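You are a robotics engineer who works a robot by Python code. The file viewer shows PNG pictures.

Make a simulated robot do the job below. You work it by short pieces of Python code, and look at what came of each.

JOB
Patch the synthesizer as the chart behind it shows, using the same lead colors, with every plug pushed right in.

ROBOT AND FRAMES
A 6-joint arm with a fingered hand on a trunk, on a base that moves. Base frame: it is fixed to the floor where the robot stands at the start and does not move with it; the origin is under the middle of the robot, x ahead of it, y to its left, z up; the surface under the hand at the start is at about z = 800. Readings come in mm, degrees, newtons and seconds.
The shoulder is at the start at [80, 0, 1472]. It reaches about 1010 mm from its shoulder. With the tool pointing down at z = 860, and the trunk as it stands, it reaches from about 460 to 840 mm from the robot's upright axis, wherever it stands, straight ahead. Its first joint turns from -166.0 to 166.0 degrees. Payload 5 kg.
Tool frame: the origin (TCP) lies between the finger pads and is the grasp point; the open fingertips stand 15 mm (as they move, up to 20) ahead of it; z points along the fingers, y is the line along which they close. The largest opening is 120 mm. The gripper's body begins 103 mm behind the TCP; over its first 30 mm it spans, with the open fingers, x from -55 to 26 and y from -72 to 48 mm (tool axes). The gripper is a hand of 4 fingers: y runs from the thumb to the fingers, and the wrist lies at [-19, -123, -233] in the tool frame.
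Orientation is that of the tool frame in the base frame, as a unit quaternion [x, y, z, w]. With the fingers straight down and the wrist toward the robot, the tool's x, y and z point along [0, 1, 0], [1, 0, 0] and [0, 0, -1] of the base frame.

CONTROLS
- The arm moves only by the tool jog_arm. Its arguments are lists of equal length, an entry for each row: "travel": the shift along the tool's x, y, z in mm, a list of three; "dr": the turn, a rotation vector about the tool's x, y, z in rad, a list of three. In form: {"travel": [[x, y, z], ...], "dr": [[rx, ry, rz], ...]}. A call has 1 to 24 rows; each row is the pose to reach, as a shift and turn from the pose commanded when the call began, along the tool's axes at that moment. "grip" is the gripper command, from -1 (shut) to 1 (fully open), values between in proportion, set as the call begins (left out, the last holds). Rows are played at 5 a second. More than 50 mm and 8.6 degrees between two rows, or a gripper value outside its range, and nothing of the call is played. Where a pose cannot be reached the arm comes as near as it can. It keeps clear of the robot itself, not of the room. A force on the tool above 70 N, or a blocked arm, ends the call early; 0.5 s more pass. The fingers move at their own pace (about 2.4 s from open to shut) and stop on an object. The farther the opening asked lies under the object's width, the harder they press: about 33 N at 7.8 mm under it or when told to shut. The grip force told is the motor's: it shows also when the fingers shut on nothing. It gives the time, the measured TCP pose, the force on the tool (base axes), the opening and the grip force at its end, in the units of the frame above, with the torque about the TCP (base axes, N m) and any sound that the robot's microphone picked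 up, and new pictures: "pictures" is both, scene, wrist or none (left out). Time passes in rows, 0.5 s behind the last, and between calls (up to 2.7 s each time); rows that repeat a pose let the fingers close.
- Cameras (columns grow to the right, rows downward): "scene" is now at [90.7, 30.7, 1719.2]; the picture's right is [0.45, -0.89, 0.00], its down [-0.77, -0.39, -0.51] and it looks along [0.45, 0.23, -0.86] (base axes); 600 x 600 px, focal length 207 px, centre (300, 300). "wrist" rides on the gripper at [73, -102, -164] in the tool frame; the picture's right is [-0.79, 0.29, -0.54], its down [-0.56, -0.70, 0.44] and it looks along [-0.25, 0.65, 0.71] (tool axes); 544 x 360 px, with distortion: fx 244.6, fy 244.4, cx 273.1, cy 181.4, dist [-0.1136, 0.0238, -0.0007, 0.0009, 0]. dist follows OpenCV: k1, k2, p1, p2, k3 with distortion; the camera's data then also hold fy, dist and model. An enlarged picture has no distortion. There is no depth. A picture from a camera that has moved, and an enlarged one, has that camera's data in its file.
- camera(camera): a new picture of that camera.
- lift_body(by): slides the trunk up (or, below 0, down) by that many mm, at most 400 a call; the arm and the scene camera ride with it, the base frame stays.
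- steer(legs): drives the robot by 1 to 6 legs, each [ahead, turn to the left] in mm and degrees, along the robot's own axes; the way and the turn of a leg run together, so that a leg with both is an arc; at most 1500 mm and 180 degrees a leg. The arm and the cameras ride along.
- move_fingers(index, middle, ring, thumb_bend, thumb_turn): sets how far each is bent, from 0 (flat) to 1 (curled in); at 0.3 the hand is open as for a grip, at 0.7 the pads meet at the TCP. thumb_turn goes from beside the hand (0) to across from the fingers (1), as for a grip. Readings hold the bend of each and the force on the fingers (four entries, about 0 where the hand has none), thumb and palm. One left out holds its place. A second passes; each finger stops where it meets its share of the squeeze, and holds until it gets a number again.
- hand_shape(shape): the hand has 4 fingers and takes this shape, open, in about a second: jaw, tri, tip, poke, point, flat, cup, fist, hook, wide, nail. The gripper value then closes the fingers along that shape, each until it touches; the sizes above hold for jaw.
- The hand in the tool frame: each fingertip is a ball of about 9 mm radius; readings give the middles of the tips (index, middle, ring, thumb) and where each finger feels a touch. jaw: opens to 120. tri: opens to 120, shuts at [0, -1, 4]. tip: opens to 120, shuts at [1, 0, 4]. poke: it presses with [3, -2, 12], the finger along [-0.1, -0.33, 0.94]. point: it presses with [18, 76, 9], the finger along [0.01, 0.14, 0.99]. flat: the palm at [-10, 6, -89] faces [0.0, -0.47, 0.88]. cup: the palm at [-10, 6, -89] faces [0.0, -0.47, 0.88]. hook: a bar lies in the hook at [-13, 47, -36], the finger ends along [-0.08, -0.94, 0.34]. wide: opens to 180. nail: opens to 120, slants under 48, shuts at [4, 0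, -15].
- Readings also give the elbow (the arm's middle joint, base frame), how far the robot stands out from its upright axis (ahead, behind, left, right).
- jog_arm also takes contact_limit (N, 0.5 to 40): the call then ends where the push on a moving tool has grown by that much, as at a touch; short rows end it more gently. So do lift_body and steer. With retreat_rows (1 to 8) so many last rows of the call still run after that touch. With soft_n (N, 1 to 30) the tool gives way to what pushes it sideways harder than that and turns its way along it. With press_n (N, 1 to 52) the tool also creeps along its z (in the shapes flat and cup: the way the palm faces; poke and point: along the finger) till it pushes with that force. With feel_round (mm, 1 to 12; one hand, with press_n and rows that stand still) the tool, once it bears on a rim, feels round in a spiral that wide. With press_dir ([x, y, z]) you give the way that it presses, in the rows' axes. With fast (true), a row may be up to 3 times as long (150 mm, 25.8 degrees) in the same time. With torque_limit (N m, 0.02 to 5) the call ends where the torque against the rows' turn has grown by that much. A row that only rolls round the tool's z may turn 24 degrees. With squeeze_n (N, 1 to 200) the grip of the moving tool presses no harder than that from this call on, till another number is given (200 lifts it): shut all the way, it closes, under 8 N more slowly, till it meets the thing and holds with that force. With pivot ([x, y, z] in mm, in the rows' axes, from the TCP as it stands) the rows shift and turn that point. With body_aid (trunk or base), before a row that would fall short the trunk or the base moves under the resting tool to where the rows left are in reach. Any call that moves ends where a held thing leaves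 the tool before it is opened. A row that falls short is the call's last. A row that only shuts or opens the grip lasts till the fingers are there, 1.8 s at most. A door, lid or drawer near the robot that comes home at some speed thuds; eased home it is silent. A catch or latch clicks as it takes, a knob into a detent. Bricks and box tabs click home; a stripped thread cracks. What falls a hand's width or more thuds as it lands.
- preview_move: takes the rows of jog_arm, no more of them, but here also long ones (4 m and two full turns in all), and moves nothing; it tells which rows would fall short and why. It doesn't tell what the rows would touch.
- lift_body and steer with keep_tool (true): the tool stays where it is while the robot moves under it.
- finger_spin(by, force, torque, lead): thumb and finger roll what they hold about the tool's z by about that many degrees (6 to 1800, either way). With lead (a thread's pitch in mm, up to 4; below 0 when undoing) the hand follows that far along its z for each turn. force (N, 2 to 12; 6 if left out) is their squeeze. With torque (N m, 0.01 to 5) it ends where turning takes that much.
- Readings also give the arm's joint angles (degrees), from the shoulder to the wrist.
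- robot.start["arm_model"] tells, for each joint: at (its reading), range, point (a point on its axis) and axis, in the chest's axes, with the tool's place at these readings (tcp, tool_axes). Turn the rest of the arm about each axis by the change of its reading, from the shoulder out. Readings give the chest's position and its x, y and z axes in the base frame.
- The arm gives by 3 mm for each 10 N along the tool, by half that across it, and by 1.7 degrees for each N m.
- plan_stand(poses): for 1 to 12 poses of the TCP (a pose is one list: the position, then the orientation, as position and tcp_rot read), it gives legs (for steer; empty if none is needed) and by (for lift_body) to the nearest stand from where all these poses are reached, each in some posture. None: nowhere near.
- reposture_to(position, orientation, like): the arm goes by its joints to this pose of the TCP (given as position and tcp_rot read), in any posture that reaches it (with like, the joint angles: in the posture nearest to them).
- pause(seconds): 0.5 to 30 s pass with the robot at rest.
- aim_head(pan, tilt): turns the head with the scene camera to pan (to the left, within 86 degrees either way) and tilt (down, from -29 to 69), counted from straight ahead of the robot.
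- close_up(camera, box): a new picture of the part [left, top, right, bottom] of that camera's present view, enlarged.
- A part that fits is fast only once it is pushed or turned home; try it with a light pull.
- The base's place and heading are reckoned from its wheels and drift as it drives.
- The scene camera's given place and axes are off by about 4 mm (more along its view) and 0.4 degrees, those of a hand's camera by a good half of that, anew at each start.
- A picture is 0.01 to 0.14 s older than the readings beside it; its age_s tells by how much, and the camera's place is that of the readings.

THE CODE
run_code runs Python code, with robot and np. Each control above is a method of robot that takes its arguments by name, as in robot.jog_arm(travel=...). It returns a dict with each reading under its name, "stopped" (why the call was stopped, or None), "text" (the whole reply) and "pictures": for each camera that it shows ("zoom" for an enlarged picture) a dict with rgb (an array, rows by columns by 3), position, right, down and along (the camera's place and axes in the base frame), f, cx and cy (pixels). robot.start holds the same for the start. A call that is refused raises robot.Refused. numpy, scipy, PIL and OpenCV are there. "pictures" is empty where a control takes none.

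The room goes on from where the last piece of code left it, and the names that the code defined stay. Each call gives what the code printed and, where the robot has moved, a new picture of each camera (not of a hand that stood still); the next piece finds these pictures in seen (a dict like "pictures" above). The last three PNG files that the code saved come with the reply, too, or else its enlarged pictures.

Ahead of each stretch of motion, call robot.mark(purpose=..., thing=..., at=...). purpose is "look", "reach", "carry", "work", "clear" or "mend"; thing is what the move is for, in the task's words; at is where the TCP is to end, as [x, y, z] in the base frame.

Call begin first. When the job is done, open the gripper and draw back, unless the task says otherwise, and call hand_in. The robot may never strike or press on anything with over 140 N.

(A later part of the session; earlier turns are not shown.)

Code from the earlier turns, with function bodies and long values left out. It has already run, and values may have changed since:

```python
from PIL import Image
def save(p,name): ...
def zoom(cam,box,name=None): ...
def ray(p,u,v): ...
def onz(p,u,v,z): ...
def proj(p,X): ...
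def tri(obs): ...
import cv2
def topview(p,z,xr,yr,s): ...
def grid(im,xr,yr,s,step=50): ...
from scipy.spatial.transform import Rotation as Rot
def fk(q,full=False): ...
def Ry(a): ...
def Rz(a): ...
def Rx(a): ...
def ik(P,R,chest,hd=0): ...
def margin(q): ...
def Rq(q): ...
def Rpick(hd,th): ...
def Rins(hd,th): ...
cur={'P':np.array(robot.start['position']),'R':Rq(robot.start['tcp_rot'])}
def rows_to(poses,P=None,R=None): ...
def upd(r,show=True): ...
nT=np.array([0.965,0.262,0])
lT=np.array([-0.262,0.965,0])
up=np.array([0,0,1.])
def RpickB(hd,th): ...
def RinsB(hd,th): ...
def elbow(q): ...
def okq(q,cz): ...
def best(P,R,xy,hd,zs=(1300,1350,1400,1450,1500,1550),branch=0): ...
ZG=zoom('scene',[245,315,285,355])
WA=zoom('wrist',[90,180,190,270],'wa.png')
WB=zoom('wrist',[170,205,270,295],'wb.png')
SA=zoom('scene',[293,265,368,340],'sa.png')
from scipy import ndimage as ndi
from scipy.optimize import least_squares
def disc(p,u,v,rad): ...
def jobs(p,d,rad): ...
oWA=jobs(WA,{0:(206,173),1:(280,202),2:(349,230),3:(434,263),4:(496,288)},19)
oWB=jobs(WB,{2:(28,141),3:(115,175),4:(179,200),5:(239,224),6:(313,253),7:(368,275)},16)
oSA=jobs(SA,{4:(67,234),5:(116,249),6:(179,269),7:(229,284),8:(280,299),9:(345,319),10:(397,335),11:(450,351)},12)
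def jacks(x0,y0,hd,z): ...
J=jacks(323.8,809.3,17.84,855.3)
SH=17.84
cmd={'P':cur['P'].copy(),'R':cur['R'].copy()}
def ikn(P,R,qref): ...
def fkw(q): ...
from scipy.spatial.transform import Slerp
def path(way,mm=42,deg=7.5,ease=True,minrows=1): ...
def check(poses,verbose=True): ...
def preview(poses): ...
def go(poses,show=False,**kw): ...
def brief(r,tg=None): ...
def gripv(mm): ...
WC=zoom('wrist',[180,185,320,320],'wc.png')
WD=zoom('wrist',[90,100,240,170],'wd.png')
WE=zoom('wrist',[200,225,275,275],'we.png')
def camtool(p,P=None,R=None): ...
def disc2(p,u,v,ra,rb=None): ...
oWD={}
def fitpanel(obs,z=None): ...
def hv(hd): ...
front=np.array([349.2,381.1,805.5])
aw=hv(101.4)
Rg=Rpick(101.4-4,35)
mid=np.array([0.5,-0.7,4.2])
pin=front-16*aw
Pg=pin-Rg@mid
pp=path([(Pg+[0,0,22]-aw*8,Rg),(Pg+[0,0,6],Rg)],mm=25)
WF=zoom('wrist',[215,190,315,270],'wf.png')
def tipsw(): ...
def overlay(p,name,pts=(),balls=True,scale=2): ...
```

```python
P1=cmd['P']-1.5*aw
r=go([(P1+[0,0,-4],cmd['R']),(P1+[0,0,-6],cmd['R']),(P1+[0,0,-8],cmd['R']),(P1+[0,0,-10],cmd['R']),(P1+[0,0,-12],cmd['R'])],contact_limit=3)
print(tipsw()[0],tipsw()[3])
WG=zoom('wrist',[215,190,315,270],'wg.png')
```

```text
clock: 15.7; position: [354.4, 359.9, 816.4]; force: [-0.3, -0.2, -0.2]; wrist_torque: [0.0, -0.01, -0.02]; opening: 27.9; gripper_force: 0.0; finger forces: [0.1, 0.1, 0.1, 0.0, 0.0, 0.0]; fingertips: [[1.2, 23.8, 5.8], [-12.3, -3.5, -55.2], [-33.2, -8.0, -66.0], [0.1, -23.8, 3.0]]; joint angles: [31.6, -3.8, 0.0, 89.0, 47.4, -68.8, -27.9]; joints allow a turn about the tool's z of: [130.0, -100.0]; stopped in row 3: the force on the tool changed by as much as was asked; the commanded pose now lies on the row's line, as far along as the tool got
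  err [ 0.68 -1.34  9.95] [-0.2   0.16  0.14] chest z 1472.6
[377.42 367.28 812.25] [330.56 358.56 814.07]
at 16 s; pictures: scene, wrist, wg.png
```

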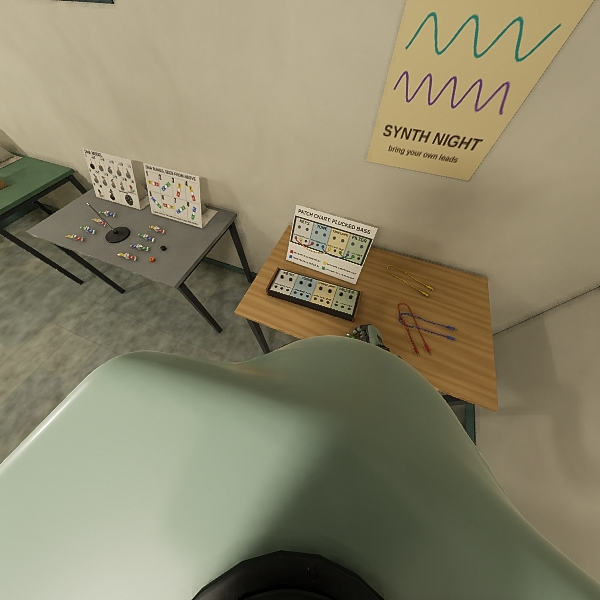

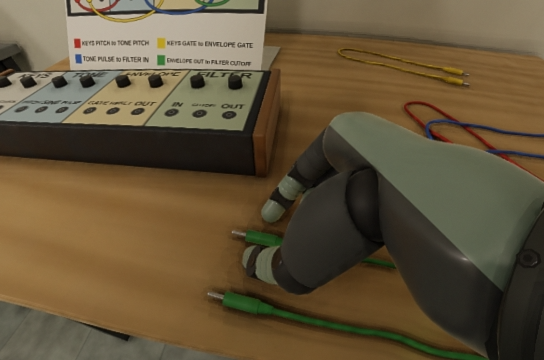

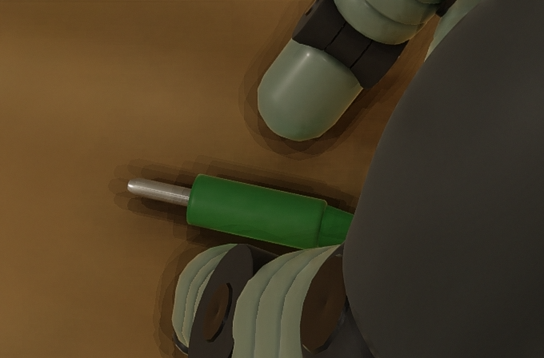

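```python
def still(n): return dict(travel=[[0,0,0]]*n,dr=[[0,0,0]]*n)
def dn(): return (cur['R'].T@np.array([0,0,-1.])).tolist()
def raw(**kw):
    r=robot.jog_arm(**kw); upd(r,False); cmd['P'],cmd['R']=cur['P'].copy(),cur['R'].copy(); brief(r); return r
r=raw(**still(3),press_n=3,press_dir=dn()); print(tipsw()[0],tipsw()[3])
r=raw(**still(4),press_n=3,press_dir=dn(),grip=-1,squeeze_n=20); print(tipsw()[0],tipsw()[3])
WH=zoom('wrist',[215,190,315,270],'wh.png')
```

```text
clock: 16.6; position: [354.7, 360.7, 815.5]; force: [0.9, -1.1, 4.7]; mean force: [-0.27, -0.16, 2.42]; wrist_torque: [-0.02, 0.07, 0.02]; opening: 26.5; gripper_force: 0.0; finger forces: [0.0, 0.0, 0.0, 0.0, 4.0, 0.1]; fingertips: [[1.2, 23.8, 5.8], [-12.3, -3.5, -55.2], [-33.2, -8.0, -66.0], [1.1, -24.2, 4.0]]; touch: [-, -, -, [-7.0, -25.9, 15.4]]; joint angles: [31.7, -3.6, 0.0, 88.8, 47.4, -68.8, -28.0]; joints allow a turn about the tool's z of: [130.0, -100.0]
[377.72 368.08 811.35] [330.28 360.68 812.92]
clock: 18.6; position: [353.5, 360.1, 815.9]; force: [-1.1, -0.3, 4.1]; mean force: [-0.78, -0.07, 3.68]; wrist_torque: [0.01, 0.0, 0.0]; opening: 0.0; gripper_force: 4.7; finger forces: [5.8, 0.1, 0.0, 0.0, 6.1, 0.0]; fingertips: [[2.9, 5.8, 4.9], [-10.6, -3.5, -60.7], [-33.4, -8.2, -69.2], [0.9, -11.1, 4.2]]; touch: [[-0.5, 2.3, 9.4], -, -, [-1.0, -5.0, 8.3]]; joint angles: [31.8, -3.7, 0.0, 89.0, 47.5, -68.9, -28.0]; joints allow a turn about the tool's z of: [130.0, -100.0]
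[358.56 365.99 813.52] [342.07 361.75 813.  ]
at 19 s; pictures: scene, wrist, wh.png
```

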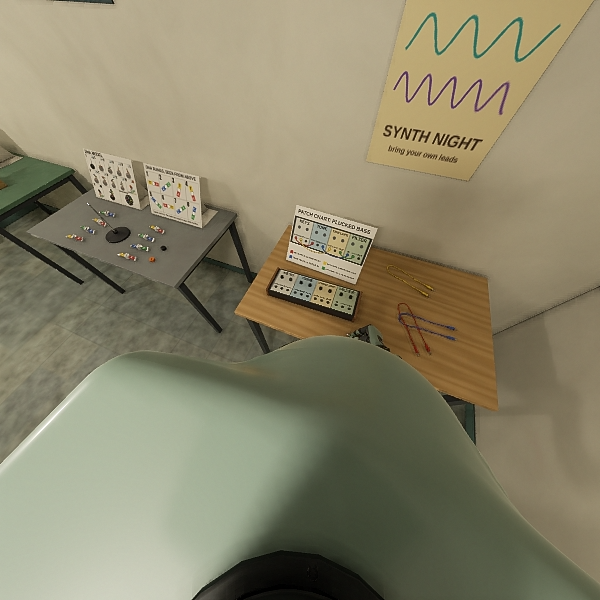

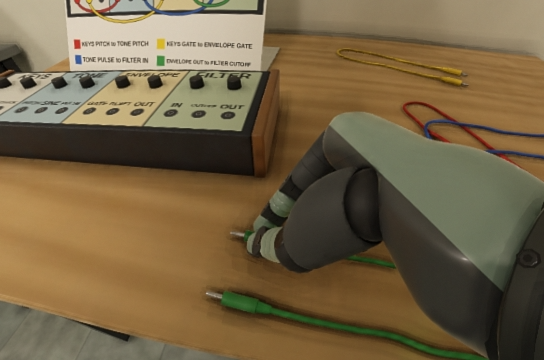

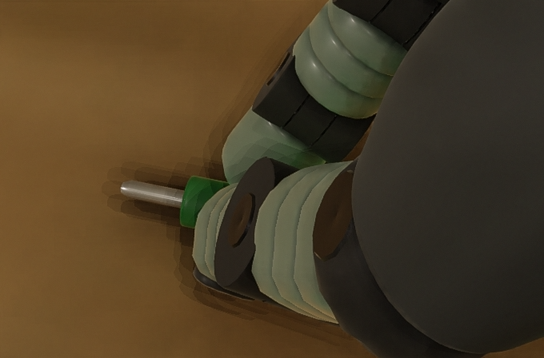

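```python
robot.mark(purpose='mend',thing='green lead plug',at=[352,363,835])
Rg=Rpick(101.4-2,15)
P1=np.array([352.4,365.0,838.])
pp=[(cmd['P']+[0,0,2],cmd['R'])]+path([(cmd['P']+[0,0,10],cmd['R']),(P1,Rg)],mm=15,deg=7)
r=go(pp,grip=gripv(26))
r=upd(robot.hand_shape(shape='nail'),False); brief(r)
```

```text
clock: 20.1; position: [352.9, 364.6, 837.8]; force: [-0.4, 0.1, 0.1]; wrist_torque: [-0.03, 0.0, 0.01]; opening: 26.3; gripper_force: 0.0; finger forces: [0.0, 0.0, 0.0, 0.0, 0.0, 0.0]; fingertips: [[0.9, 22.0, 4.8], [-11.1, -4.0, -55.9], [-33.5, -8.3, -65.8], [0.1, -22.9, 4.0]]; joint angles: [20.5, -8.5, 0.0, 103.9, 25.8, -64.6, -18.8]; joints allow a turn about the tool's z of: [110.0, -110.0]
  err [ 0.5 -0.4 -0.2] [ 0.09  0.02 -0.15] chest z 1472.6
clock: 21.0; position: [352.8, 364.6, 837.7]; force: [0.1, -1.0, 0.9]; wrist_torque: [0.02, -0.03, 0.0]; opening: 115.3; gripper_force: 0.1; finger forces: [0.0, 0.1, 0.0, 0.0, 0.0, 0.1]; fingertips: [[0.6, 68.2, 2.5], [-11.1, -4.0, -55.9], [-33.5, -8.3, -65.8], [-0.6, -69.0, 3.0]]; joint angles: [20.6, -8.5, 0.0, 103.8, 26.0, -64.7, -18.9]
at 21 s; pictures: scene, wrist
```

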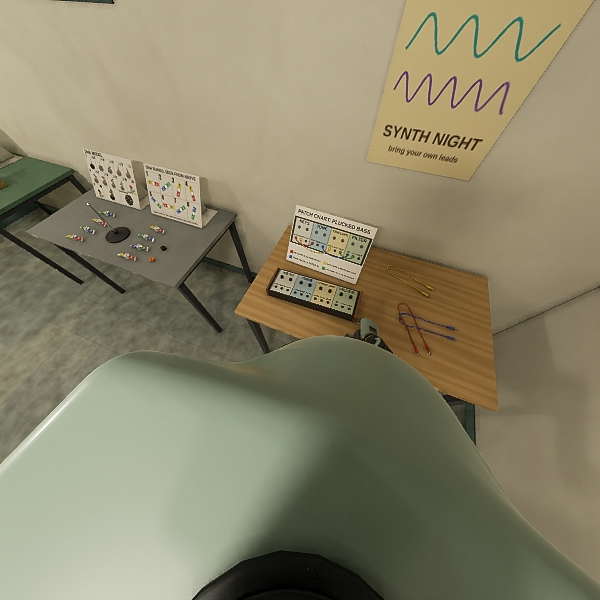

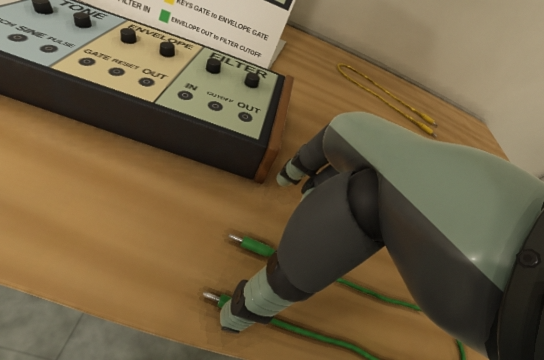

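```python
WI=zoom('wrist',[70,45,265,135],'wi.png'); WJ=zoom('wrist',[205,210,300,280],'wj.png'); POSE3=(cur['P'].copy(),cur['R'].copy())
robot.mark(purpose='reach',thing='green lead plug',at=[352,363,805])
r=go([(cmd['P']+[0,0,-3*k],cmd['R']) for k in range(1,5)]+[(cmd['P']+[0,0,-12],cmd['R'])]*5,grip=gripv(21))
print(tipsw()[0],tipsw()[3])
WK=zoom('wrist',[225,175,325,275],'wk.png')
```

```text
clock: 23.3; position: [351.6, 365.5, 825.2]; force: [-0.8, -0.2, 0.4]; mean force: [0.04, -0.23, -0.01]; wrist_torque: [-0.01, 0.03, 0.0]; opening: 23.5; gripper_force: 0.6; finger forces: [0.1, 0.0, 0.0, 0.0, 0.1, 0.0]; fingertips: [[3.5, 20.7, -14.6], [-11.1, -4.0, -55.9], [-33.5, -8.3, -65.8], [3.4, -22.9, -16.4]]; joint angles: [20.6, -8.4, 0.0, 101.7, 26.4, -62.9, -19.8]; joints allow a turn about the tool's z of: [120.0, -120.0]
  err [-0.8  0.5 -0.8] [ 0.25 -0.14 -0.1 ] chest z 1472.6
[372.06 368.39 840.27] [329.12 360.78 841.85]
at 23 s; pictures: scene, wrist, wi.png, wj.png, wk.png
```

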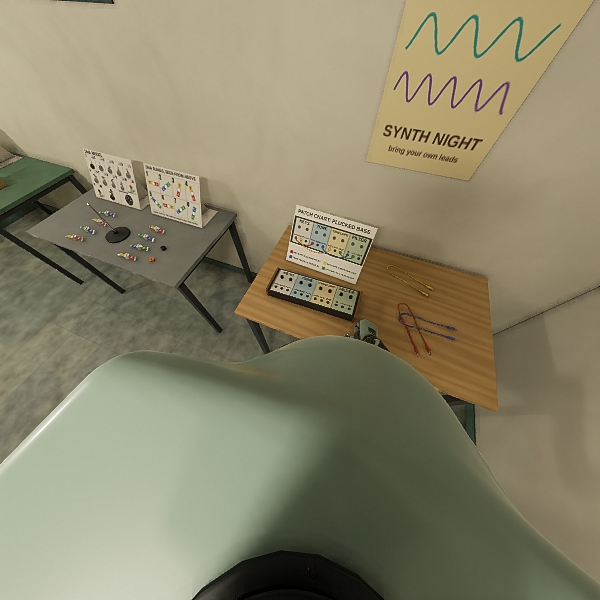

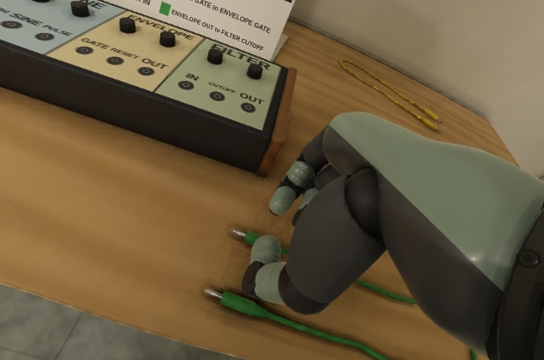

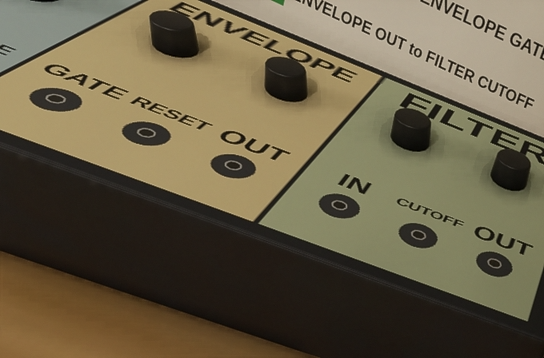

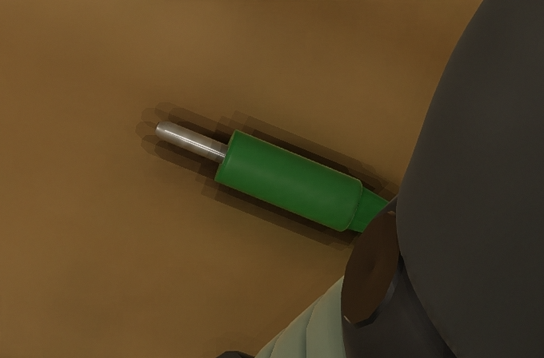

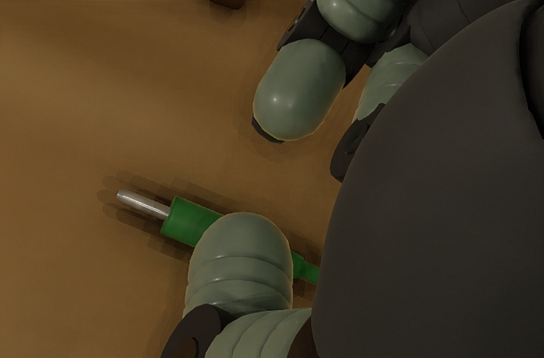

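```python
overlay(WK,'ov.png')
POSE4=(cur['P'].copy(),cur['R'].copy()); T4=tipsw()
oWI={}
for i,(u,v) in {6:(55,99),7:(146,133),8:(233,165),9:(339,205),10:(418,235),11:(494,263)}.items():
    c,ax=disc2(WI,u,v,24,12); oWI[i]=c; print(i,c,ax,proj(WI,J[i]))
x,e=fitpanel([(WI,oWI)]); print(x,e,jacks(*x)[10])
for k,uv in ((0,(291,102)),(3,(240,263))):
    X=T4[k]; d=(X-WK['position'])@WK['along']; print(k,proj(WK,X),(np.array(uv)-proj(WK,X))*d/WK['f'],d,WK['f'])
```

```text
6 [55.77 99.72] [22.75 52.53] [55.09 99.94]
7 [146.38 133.71] [23.05 48.64] [145.65 133.96]
8 [233.28 166.3 ] [23.22 45.24] [232.43 166.56]
9 [339.38 206.09] [23.36 41.13] [338.43 206.38]
10 [418.1  235.64] [23.27 39.37] [417.4  236.04]
11 [494.35 264.24] [23.01 37.13] [493.27 264.54]
[323.69 808.94  17.89 855.52] 0.04444785368638753 [430.28 478.72 855.52]
0 [299.03 107.79] [-1.9  -1.37] 202.96484227633127 857.4
3 [247.67 269.94] [-1.55 -1.4 ] 173.2556935127922 857.4
at 23 s; pictures: ov.png
```

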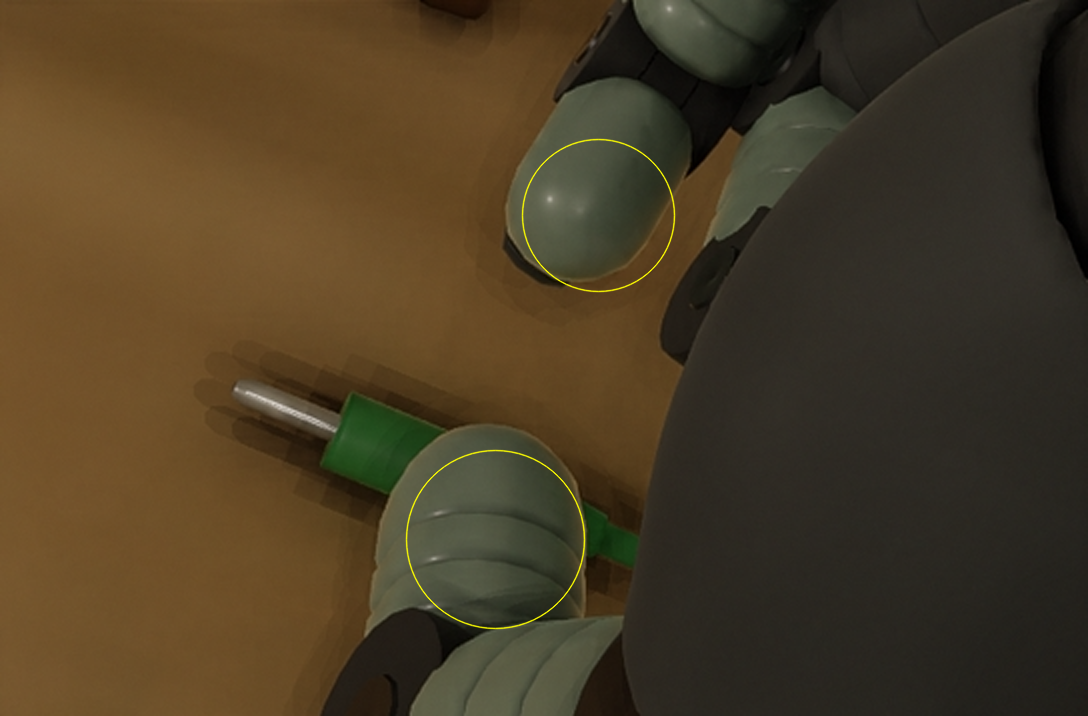

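```python
ZP=804.6; ZT=799.3
t_=onz(WJ,155,127,ZP); f_=onz(WJ,228,157,ZP); b_=onz(WJ,354,206,ZP); print(t_,f_,b_,np.linalg.norm(f_-b_),np.linalg.norm(t_-f_))
t2=onz(WK,117,193,ZP); f2=onz(WK,171,215,ZP); print(t2,f2)
hdp=np.degrees(np.arctan2(*(t_-b_)[[1,0]])); aw=hv(hdp); print(hdp)
corr=2.0*np.array([WK['right'][0],WK['right'][1],0])
front=(f_+f2)/2+corr
Rg=Rpick(hdp,20); mid=np.array([3.5,-0.7,-15.3])
pin=front-17*aw; pin[2]=ZT+11
Pg=pin-Rg@mid; print(Pg,pin)
pp=path([(Pg+[0,0,5],Rg)],mm=12)
r=go(pp)
r=raw(**still(5),press_n=3,press_dir=dn()); print(tipsw()[0],tipsw()[3])
def touches():
    o=[]
    for t in cur['r'].get('touch',[]):
        o.append(None if t is None or isinstance(t,str) else cur['P']+cur['R']@np.array(t))
    return o
print(cur['r'].get('touch'),touches())
WL=zoom('wrist',[225,185,325,275],'wl.png')
```

```text
[345.57 395.5  804.6 ] [348.48 381.14 804.6 ] [354.06 356.25 804.6 ] 25.51496967335653 14.653073440777655
[346.12 394.99 804.6 ] [349.1 380.7 804.6]
102.20178393273258
[353.52 364.67 794.73] [353.24 362.62 810.3 ]
clock: 24.5; position: [354.9, 364.6, 799.3]; force: [0.0, 0.7, -0.2]; wrist_torque: [-0.01, -0.04, 0.0]; opening: 21.3; gripper_force: 0.0; finger forces: [0.0, 0.1, 0.1, 0.1, 0.1, 0.0]; fingertips: [[3.5, 20.7, -14.6], [-10.9, -3.7, -54.6], [-32.4, -8.0, -65.0], [2.7, -19.6, -16.4]]; joint angles: [24.0, -5.8, 0.0, 93.5, 34.6, -62.8, -28.1]; joints allow a turn about the tool's z of: [140.0, -150.0]
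  err [ 1.38 -0.07 -0.43] [-0.   -0.15 -0.11] chest z 1472.6
clock: 25.9; position: [354.8, 365.6, 795.2]; force: [-1.8, 0.6, 2.8]; mean force: [-0.18, -0.16, 0.36]; wrist_torque: [0.0, 0.01, -0.01]; opening: 21.3; gripper_force: 0.1; finger forces: [0.5, 0.1, 0.0, 0.1, 2.3, 0.0]; fingertips: [[3.5, 20.7, -14.6], [-10.9, -3.7, -54.6], [-32.4, -8.0, -65.0], [2.7, -19.6, -16.4]]; touch: [[-1.8, 12.0, -7.3], -, -, [-2.7, -16.4, -6.8]]; joint angles: [24.1, -5.7, 0.0, 92.6, 34.8, -62.2, -28.6]; joints allow a turn about the tool's z of: [140.0, -140.0]
[375.36 368.27 810.17] [336.23 358.49 811.48]
[[-1.8, 12.0, -7.3], None, None, [-2.7, -16.4, -6.8]] [array([367.39, 364.02, 801.48]), None, None, array([339.77, 357.41, 800.63])]
at 26 s; pictures: scene, wrist, wl.png
```

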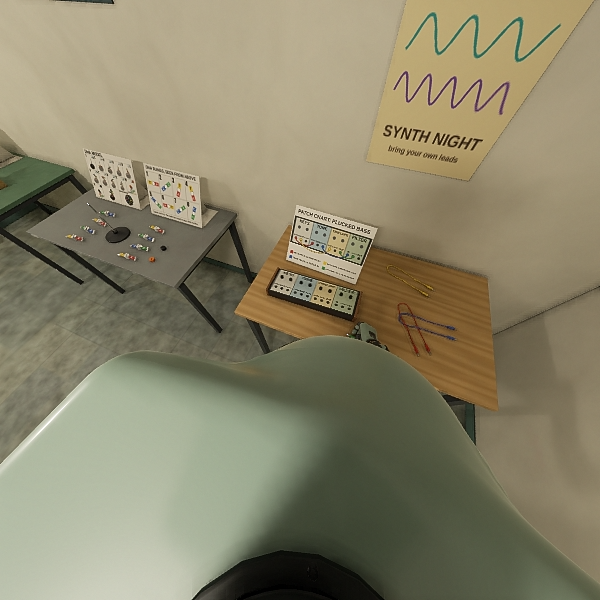

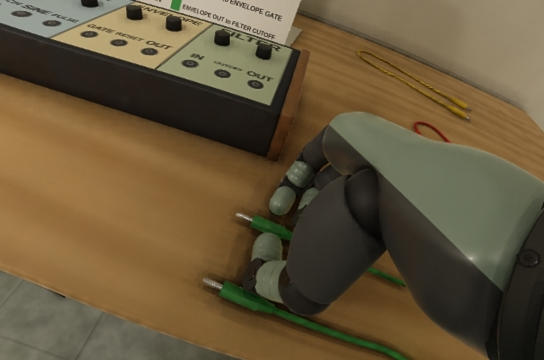

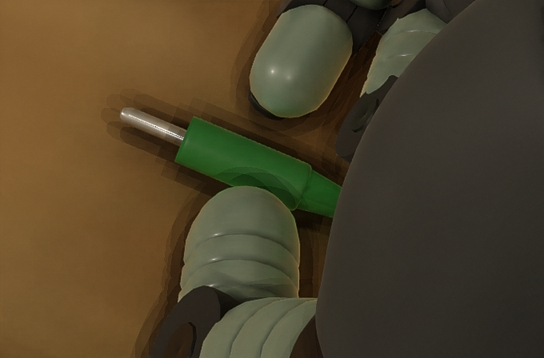

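```python
r=raw(**still(5),press_n=3,press_dir=dn(),grip=-1,squeeze_n=8); print(tipsw()[0],tipsw()[3],touches())
WM=zoom('wrist',[225,185,325,275],'wm.png')
```

```text
clock: 27.5; position: [354.6, 365.4, 794.7]; force: [0.0, -0.4, 3.5]; mean force: [-0.67, 0.21, 2.66]; wrist_torque: [-0.05, 0.02, 0.03]; opening: 3.5; gripper_force: 7.7; finger forces: [4.8, 0.1, 0.0, 0.0, 6.6, 0.0]; fingertips: [[5.9, 7.5, -14.2], [-11.2, -4.7, -58.5], [-32.4, -7.9, -68.8], [2.8, -13.7, -16.4]]; touch: [[4.2, 2.0, -13.0], -, -, [2.0, -7.9, -12.0]]; joint angles: [24.1, -5.7, 0.0, 92.6, 34.8, -62.1, -28.7]; joints allow a turn about the tool's z of: [150.0, -140.0]
[361.74 367.69 810.08] [341.78 359.66 811.05] [array([356.62, 365.37, 808.36]), None, None, array([347.31, 361.6 , 806.65])]
at 27 s; pictures: scene, wrist, wm.png
```

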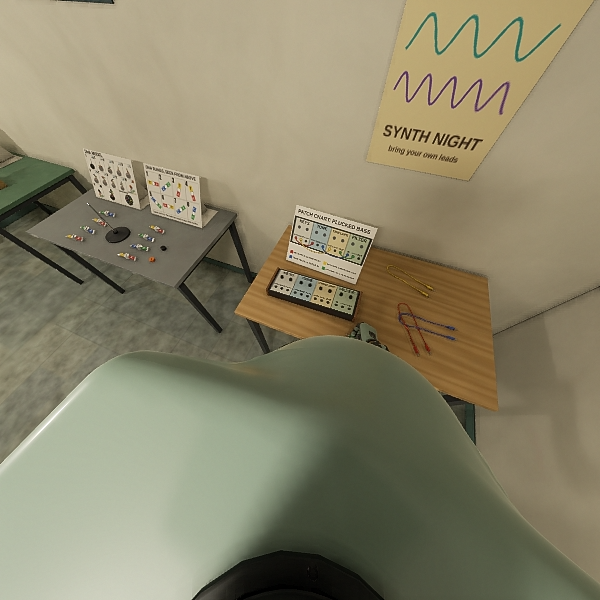

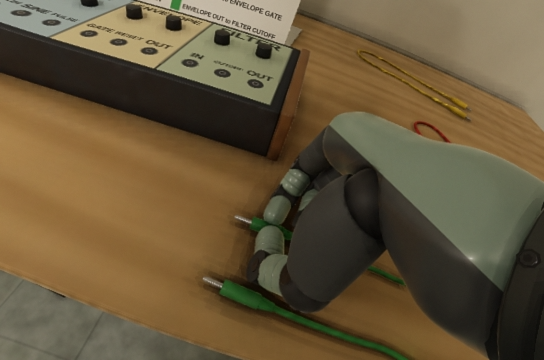

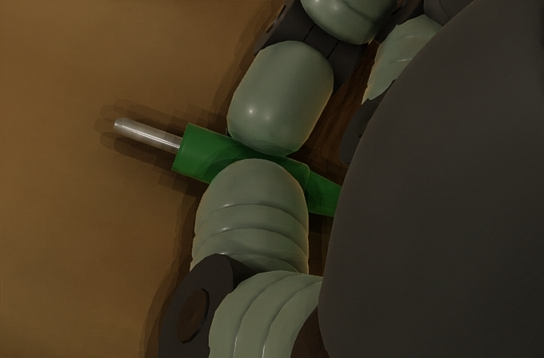

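```python
robot.mark(purpose='carry',thing='green lead plug',at=[float(v) for v in J[10]+[0,0,20]])
P1=cmd['P'].copy()
r=go([(P1,cmd['R']),(P1+[0,0,2],cmd['R']),(P1+[0,0,8],cmd['R']),(P1+[0,0,16],cmd['R']),(P1+[0,0,28],cmd['R']),(P1+[0,0,40],cmd['R'])],grip=-1,squeeze_n=20)
WN=zoom('wrist',[225,185,325,275],'wn.png')
```

```text
clock: 29.1; position: [353.7, 363.9, 832.0]; force: [-0.2, 0.8, -0.9]; wrist_torque: [0.03, 0.0, -0.01]; opening: 1.0; gripper_force: 9.4; finger forces: [8.4, 0.0, 0.0, 0.0, 8.1, 0.0]; fingertips: [[4.3, 8.2, -13.9], [-10.7, -2.6, -70.3], [-33.4, -5.2, -78.0], [2.8, -13.7, -16.4]]; touch: [[3.2, 1.3, -9.6], -, -, [2.1, -6.8, -11.1]]; joint angles: [24.1, -6.5, 0.0, 99.8, 33.1, -67.4, -24.6]; joints allow a turn about the tool's z of: [120.0, -110.0]
  err [-0.9 -1.5 -2.7] [ 0.02 -0.16 -0.03] chest z 1472.6
at 29 s; pictures: scene, wrist, wn.png
```

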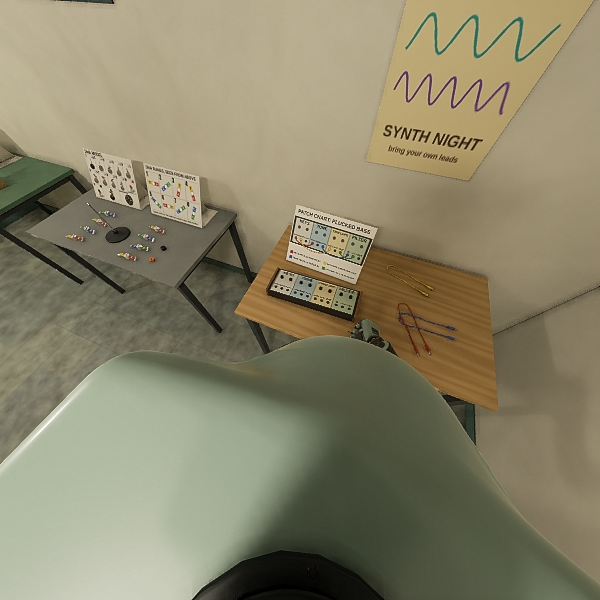

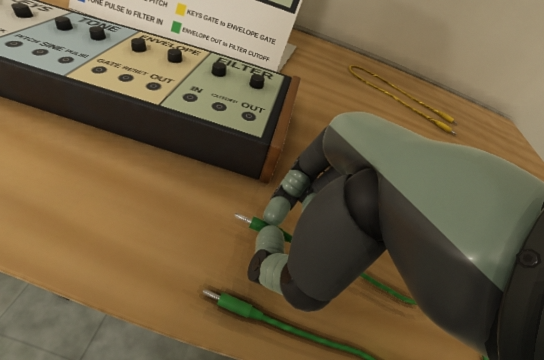

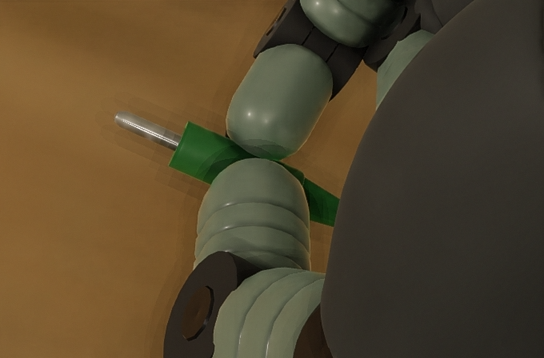

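```python
SC=zoom('scene',[338,312,378,352],'sc.png')
WO=zoom('wrist',[230,200,295,245],'wo.png')
```

```text
at 29 s; pictures: sc.png, wo.png
```

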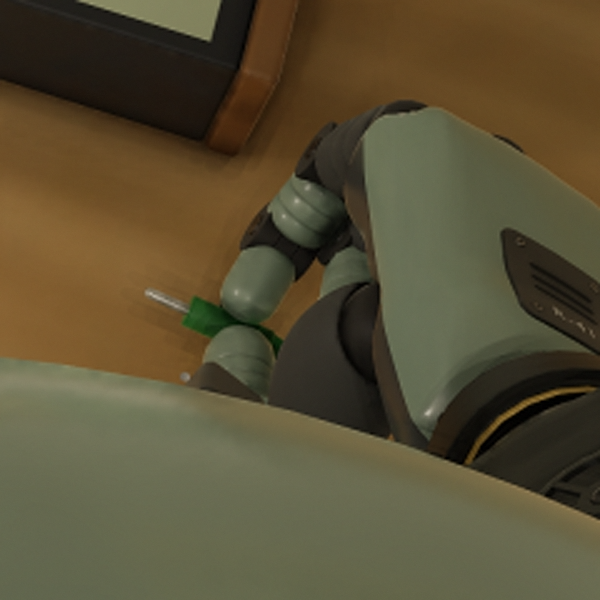

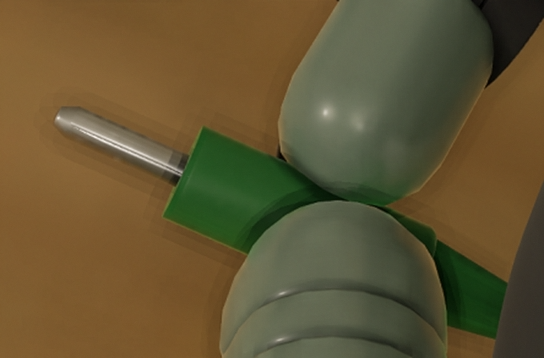

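```python
def toolray(p,u,v):
    o,d=ray(p,u,v); return cur['R'].T@(o-cur['P']),cur['R'].T@d
o,d1=toolray(WO,183,171); _,d2=toolray(WO,56,115)
a=d2-d1*(d2@d1); a/=np.linalg.norm(a); print('axis in tool',a,'theta',np.degrees(np.arctan2(a[2],a[0])),'skew',np.degrees(np.arcsin(a[1])))
_,e1=toolray(WO,203,127); _,e2=toolray(WO,163,215); ang=np.arccos(e1@e2); print('diam at 195',ang*195,'tip len',np.arccos(d1@d2)*195)
for D in (185,190,195,200): print(D,o+d1*D)
# table-lying plug for reference
o3,e1=ray(WJ,236,131); _,e2=ray(WJ,216,181); print('diam',np.arccos(e1@e2)*np.linalg.norm(onz(WJ,228,157,806)-o3))
print('nominal', Rg.T@aw)
```

```text
axis in tool [0.95 0.01 0.3 ] theta 17.6533058479367 skew 0.6183585968550026
diam at 195 9.519766122872175 tip len 13.87090293009128
185 [ 24.39  -8.13 -10.9 ]
190 [23.05 -5.62 -6.78]
195 [21.71 -3.11 -2.67]
200 [20.38 -0.61  1.45]
diam 9.604975245977005
nominal [ 0.94 -0.    0.34]
at 29 s; pictures: none, as the robot has not moved
```

```python
J=jacks(323.7,809.1,17.86,855.5); SH=17.86
def Rfor(a_t,psi):
    a_t=np.array(a_t)/np.linalg.norm(a_t); yt=np.array([0,1,0.])-a_t*a_t[1]; yt/=np.linalg.norm(yt)
    Mt=np.column_stack([a_t,yt,np.cross(a_t,yt)]); aw_=-up; yw=hv(psi+90)
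    return np.column_stack([aw_,yw,np.cross(aw_,yw)])@Mt.T
a_t=a.copy(); tip_t=np.array([21.7,-3.1,-2.7])+14*a_t
Ri=Rfor(a_t,SH-25)
def Pat(j,hgt,R,tip): return J[j]+[0,0,hgt]-R@tip
HP={'cam':(73,-102,-164),'camc':(90,-102,-150),'wrist':(-19,-123,-233),'knuck':(29,40,-100),'thenar':(26,-60,-90),'ring':(-46,10,-33)}
def lowest(poses):
    for k,v in HP.items():
        X=np.array([P+R@np.array(v) for P,R in poses]); i=X[:,2].argmin(); print(k,np.round(X[i]),end='; ')
    print()
sl=Slerp([0,1],Rot.from_matrix([cmd['R'],Ri]))
Pi=Pat(10,12,Ri,tip_t)
pp=path([(cmd['P']*0.8+Pi*0.2+[0,0,55],sl(0.25).as_matrix()),(cmd['P']*0.3+Pi*0.7+[0,0,50],sl(0.7).as_matrix()),(Pi+[0,0,14],Ri),(Pi,Ri)],deg=7.5)
check(pp+[(Pat(10,-14,Ri,tip_t),Ri)]); lowest(pp); preview(pp)
```

```text
[357. 368. 846.] [ 23.  -7. 103.  32. -67. -25.] m 16 dq 3
[361. 373. 867.] [ 21.  -8. 107.  30. -67. -28.] m 14 dq 5
[365. 379. 886.] [ 18.  -9. 111.  28. -65. -31.] m 13 dq 4
[370. 386. 899.] [ 16. -10. 114.  26. -63. -34.] m 11 dq 4
[375. 393. 907.] [ 13. -11. 115.  24. -60. -39.] m 10 dq 4
[380. 400. 913.] [ 11. -12. 116.  23. -56. -43.] m 9 dq 4
[386. 409. 919.] [  8. -13. 116.  21. -53. -47.] m 8 dq 4
[393. 417. 924.] [  6. -13. 116.  20. -49. -52.] m 7 dq 5
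[399. 426. 927.] [  4. -14. 115.  20. -45. -57.] m 7 dq 5
[405. 434. 930.] [  2. -14. 114.  20. -41. -63.] m 6 dq 6
[411. 443. 931.] [  0. -14. 113.  21. -37. -70.] m 6 dq 7
[417. 451. 931.] [ -1. -14. 111.  23. -32. -79.] m 6 dq 8
[425. 460. 930.] [ -2. -14. 108.  26. -28. -88.] m 6 dq 10
[432. 470. 928.] [  -3.  -13.  105.   32.  -25. -100.] m 7 dq 12
[437. 477. 923.] [  -3.  -13.  102.   41.  -22. -116.] m 8 dq 16
[440. 481. 917.] [  -3.  -12.   99.   55.  -21. -137.] m 8 dq 21
[440. 481. 901.] [  -2.  -12.   96.   63.  -19. -146.] m 9 dq 9
[440. 481. 875.] [  -2.  -11.   90.   75.  -18. -159.] m 10 dq 13
cam [250. 402. 883.]; camc [258. 400. 862.]; wrist [210. 387. 991.]; knuck [341. 534. 904.]; thenar [339. 433. 904.]; ring [379. 318. 864.]; 
every row is in reach
at 29 s; pictures: scene, wrist
```

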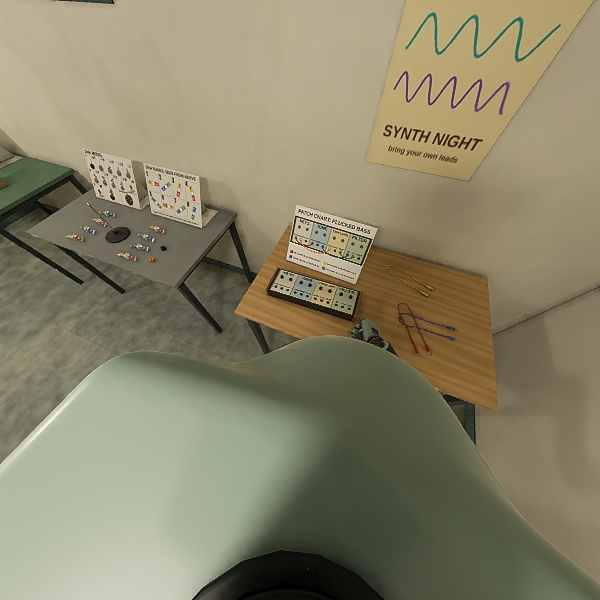

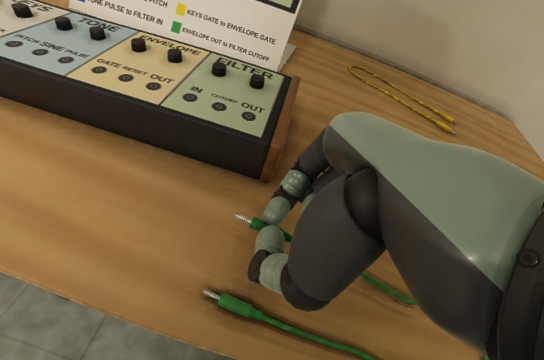

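```python
def pickpose(front,hd,th=20):
    R=Rpick(hd,th); pin=np.array([front[0],front[1],0])-17*hv(hd); pin[2]=810.8
    return pin-R@np.array([3.5,-0.7,-15.3]),R
def inspose(j,dpsi):
    R=Rfor(a_t,SH+dpsi); return Pat(j,-14,R,tip_t),R
TP={'gN':pickpose((295,372),102),'bF':pickpose((684,3),-71),'bN':pickpose((632,-12),-72),'rL':pickpose((465,99),-136),'rR':pickpose((504,60),-136),'yN':pickpose((793,172),-93),'yF':pickpose((846,168),-98),
 'b2':pickpose((600,110),-66),'r2':pickpose((520,260),-72),'y2':pickpose((720,260),-52)}
def bestb(P,R,xy,hd,zs=(1300,1350,1400,1450,1500,1555)):
    return max((best(P,R,xy,hd,zs,b)+(b,) for b in (0,1)),key=lambda v:v[0])
for k,(P,R) in TP.items():
    if k=='gN': continue
    print(k)
    for n in (0,100,175,250,325):
        print('  n',n,[int(max(bestb(P,R,n*nT+t*lT,hd)[0] for hd in (-15,15))) for t in range(-100,801,100)])
```

```text
bF
  n 0 [-99, -99, -99, -99, -99, -99, -99, -99, -99, -99]
  n 100 [0, 2, 5, 6, 3, -99, -99, -99, -99, -99]
  n 175 [4, 6, 11, 14, 12, 10, -99, -99, -99, -99]
  n 250 [6, 6, 13, 18, 19, 17, -2, -99, -99, -99]
  n 325 [4, 8, 15, 19, 24, 21, 16, -99, -99, -99]
bN
  n 0 [-1, -1, 0, -5, -99, -99, -99, -99, -99, -99]
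  n 100 [1, 5, 7, 8, 10, -99, -99, -99, -99, -99]
  n 175 [7, 6, 10, 16, 16, 14, -99, -99, -99, -99]
  n 250 [5, 7, 14, 18, 21, 19, 17, -99, -99, -99]
  n 325 [2, 8, 16, 21, 25, 24, 21, -99, -99, -99]
rL
  n 0 [7, 2, 2, -3, -5, -99, -99, -99, -99, -99]
  n 100 [18, 13, 13, 3, 2, -4, -99, -99, -99, -99]
  n 175 [14, 8, 5, 8, 4, 1, -1, -99, -99, -99]
  n 250 [13, 6, 2, 3, 9, 5, 0, -99, -99, -99]
  n 325 [8, 5, 1, 2, 5, 2, 3, -2, -99, -99]
rR
  n 0 [7, 6, -1, -4, -99, -99, -99, -99, -99, -99]
  n 100 [14, 7, 3, 0, -2, -9, -99, -99, -99, -99]
  n 175 [12, 7, 8, 1, 2, -2, -99, -99, -99, -99]
  n 250 [9, 4, 3, 8, 6, 5, -7, -99, -99, -99]
  n 325 [10, 3, 1, 5, 5, 2, -4, -99, -99, -99]
yN
  n 0 [-99, -99, -99, -99, -99, -99, -99, -99, -99, -99]
  n 100 [-99, -99, -99, -99, -99, -99, -99, -99, -99, -99]
  n 175 [-99, -99, -99, -99, -99, -99, -99, -99, -99, -99]
  n 250 [-1, 0, -1, -3, -2, -99, -99, -99, -99, -99]
  n 325 [3, 2, -1, 2, 2, 2, -99, -99, -99, -99]
yF
  n 0 [-99, -99, -99, -99, -99, -99, -99, -99, -99, -99]
  n 100 [-99, -99, -99, -99, -99, -99, -99, -99, -99, -99]
  n 175 [-99, -99, -99, -99, -99, -99, -99, -99, -99, -99]
  n 250 [-99, -6, -99, -99, -99, -99, -99, -99, -99, -99]
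  n 325 [-3, -2, -1, -6, -3, -99, -99, -99, -99, -99]
b2
  n 0 [-3, -2, 2, 1, 3, -99, -99, -99, -99, -99]
  n 100 [1, 3, 7, 10, 15, 14, 11, -99, -99, -99]
  n 175 [10, 6, 7, 13, 18, 19, 19, 13, -99, -99]
  n 250 [6, 5, 7, 15, 20, 25, 24, 21, -99, -99]
  n 325 [2, 3, 8, 16, 23, 27, 30, 27, 18, -99]
r2
  n 0 [-99, -7, -2, 0, 0, 5, 5, -99, -99, -99]
  n 100 [-5, 2, 6, 3, 7, 12, 14, 13, 12, -99]
  n 175 [6, 10, 9, 6, 7, 13, 18, 20, 18, -1]
  n 250 [11, 7, 3, 3, 8, 15, 20, 25, 22, 16]
  n 325 [12, 4, 1, 2, 10, 18, 24, 27, 28, 21]
y2
  n 0 [-99, -99, -99, -99, -99, -99, -99, -99, -99, -99]
  n 100 [-99, -1, 1, 5, 5, 8, -99, -99, -99, -99]
  n 175 [-3, 0, 7, 10, 12, 15, 15, 4, -99, -99]
  n 250 [4, 0, 7, 10, 17, 17, 19, 20, 6, -99]
  n 325 [3, 4, 5, 12, 18, 21, 27, 27, 23, -99]
at 29 s; pictures: none, as the robot has not moved
```

```python
Ri=Rfor(a_t,SH-12)
sl=Slerp([0,1],Rot.from_matrix([cmd['R'],Ri]))
Pi=Pat(10,12,Ri,tip_t)
pp=path([(cmd['P']*0.8+Pi*0.2+[0,0,50],sl(0.22).as_matrix()),(cmd['P']*0.3+Pi*0.7+[0,0,42],sl(0.7).as_matrix()),(Pi+[0,0,12],Ri),(Pi,Ri)],deg=7.5)
qs=check(pp+[(Pat(10,-14,Ri,tip_t),Ri)],False); print(len(pp),qs[-2],qs[-1],min(okq(q,1472) for q in qs)); lowest(pp); preview(pp)
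r=go(pp)
WP=zoom('wrist',[215,180,305,260],'wp.png')
```

```text
18 [   7.24   -9.17    0.     93.38   74.64  -40.83 -161.74] [   7.24   -8.24    0.     88.02   79.73  -39.85 -168.42] 3.5808981345682582
cam [272. 363. 883.]; camc [280. 364. 862.]; wrist [236. 340. 991.]; knuck [331. 512. 904.]; thenar [352. 414. 904.]; ring [379. 319. 864.]; 
every row is in reach
clock: 33.1; position: [438.1, 481.4, 898.8]; force: [0.4, -0.2, -0.5]; wrist_torque: [0.03, 0.02, -0.02]; opening: 0.9; gripper_force: 8.9; finger forces: [8.5, 0.0, 0.0, 0.0, 8.8, 0.1]; fingertips: [[4.3, 8.2, -13.9], [-10.7, -2.6, -70.3], [-33.4, -5.2, -78.0], [4.1, -13.1, -16.2]]; touch: [[3.0, 1.6, -8.9], -, -, [1.3, -6.5, -9.2]]; joint angles: [7.5, -9.1, 0.0, 93.0, 75.4, -41.0, -162.2]; joints allow a turn about the tool's z of: [20.0, -150.0]
  err [-0.79 -1.65 -2.52] [ 0.44 -0.01 -0.17] chest z 1472.6
at 33 s; pictures: scene, wrist, wp.png
```

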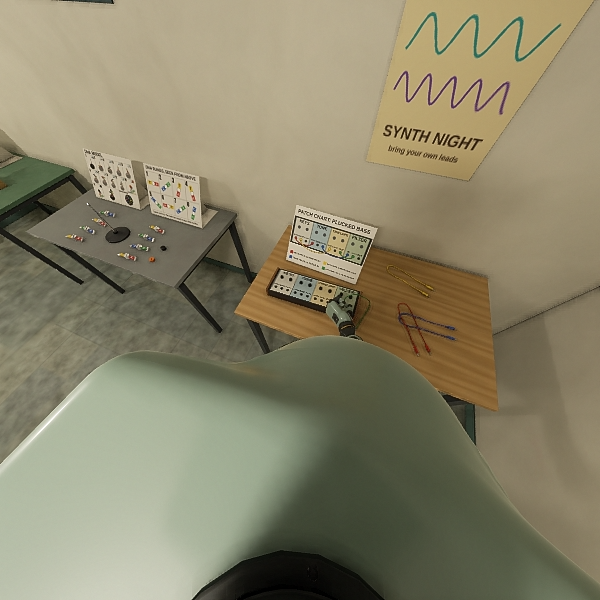

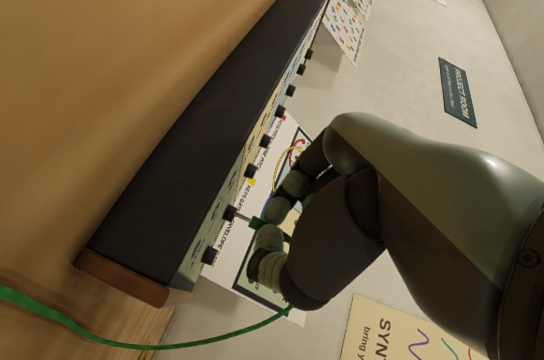

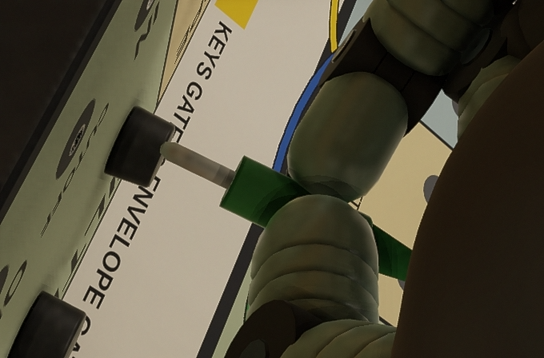

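```python
WQ=zoom('wrist',[195,190,275,245])
overlay(WQ,'ov.png',[J[10],J[10]+[0,0,5],J[10]+[0,0,10],J[10]+[0,0,15],J[9],J[11],cur['P']+cur['R']@tip_t],balls=False)
SD=zoom('scene',[322,283,360,321],'sd.png')
print(cur['P']+cur['R']@tip_t-J[10], WQ['position'])
```

```text
[-0.8  -1.37  9.44] [272.  363.1 879.5]
at 33 s; pictures: ov.png, sd.png
```

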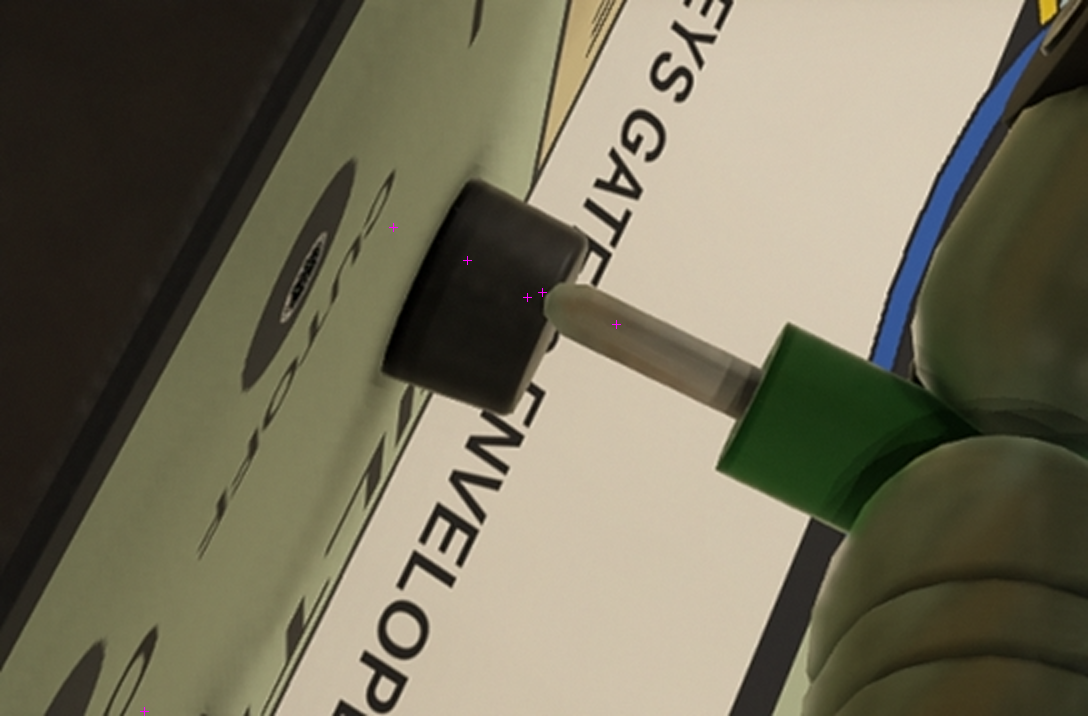

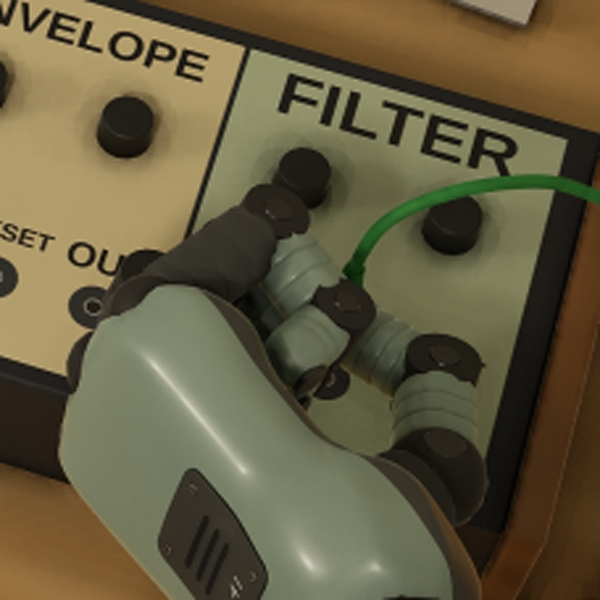

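```python
WR=zoom('wrist',[170,150,260,290],'wr.png'); WS=zoom('wrist',[225,45,315,185],'ws.png')
POSE5=(cur['P'].copy(),cur['R'].copy())
overlay(WR,'ov1.png',list(J),balls=False); overlay(WS,'ov2.png',list(J),balls=False)
Image.fromarray(np.asarray(WQ['rgb']).astype('uint8')).save('wq.png')
```

```text
at 33 s; pictures: ov1.png, ov2.png, wq.png
```

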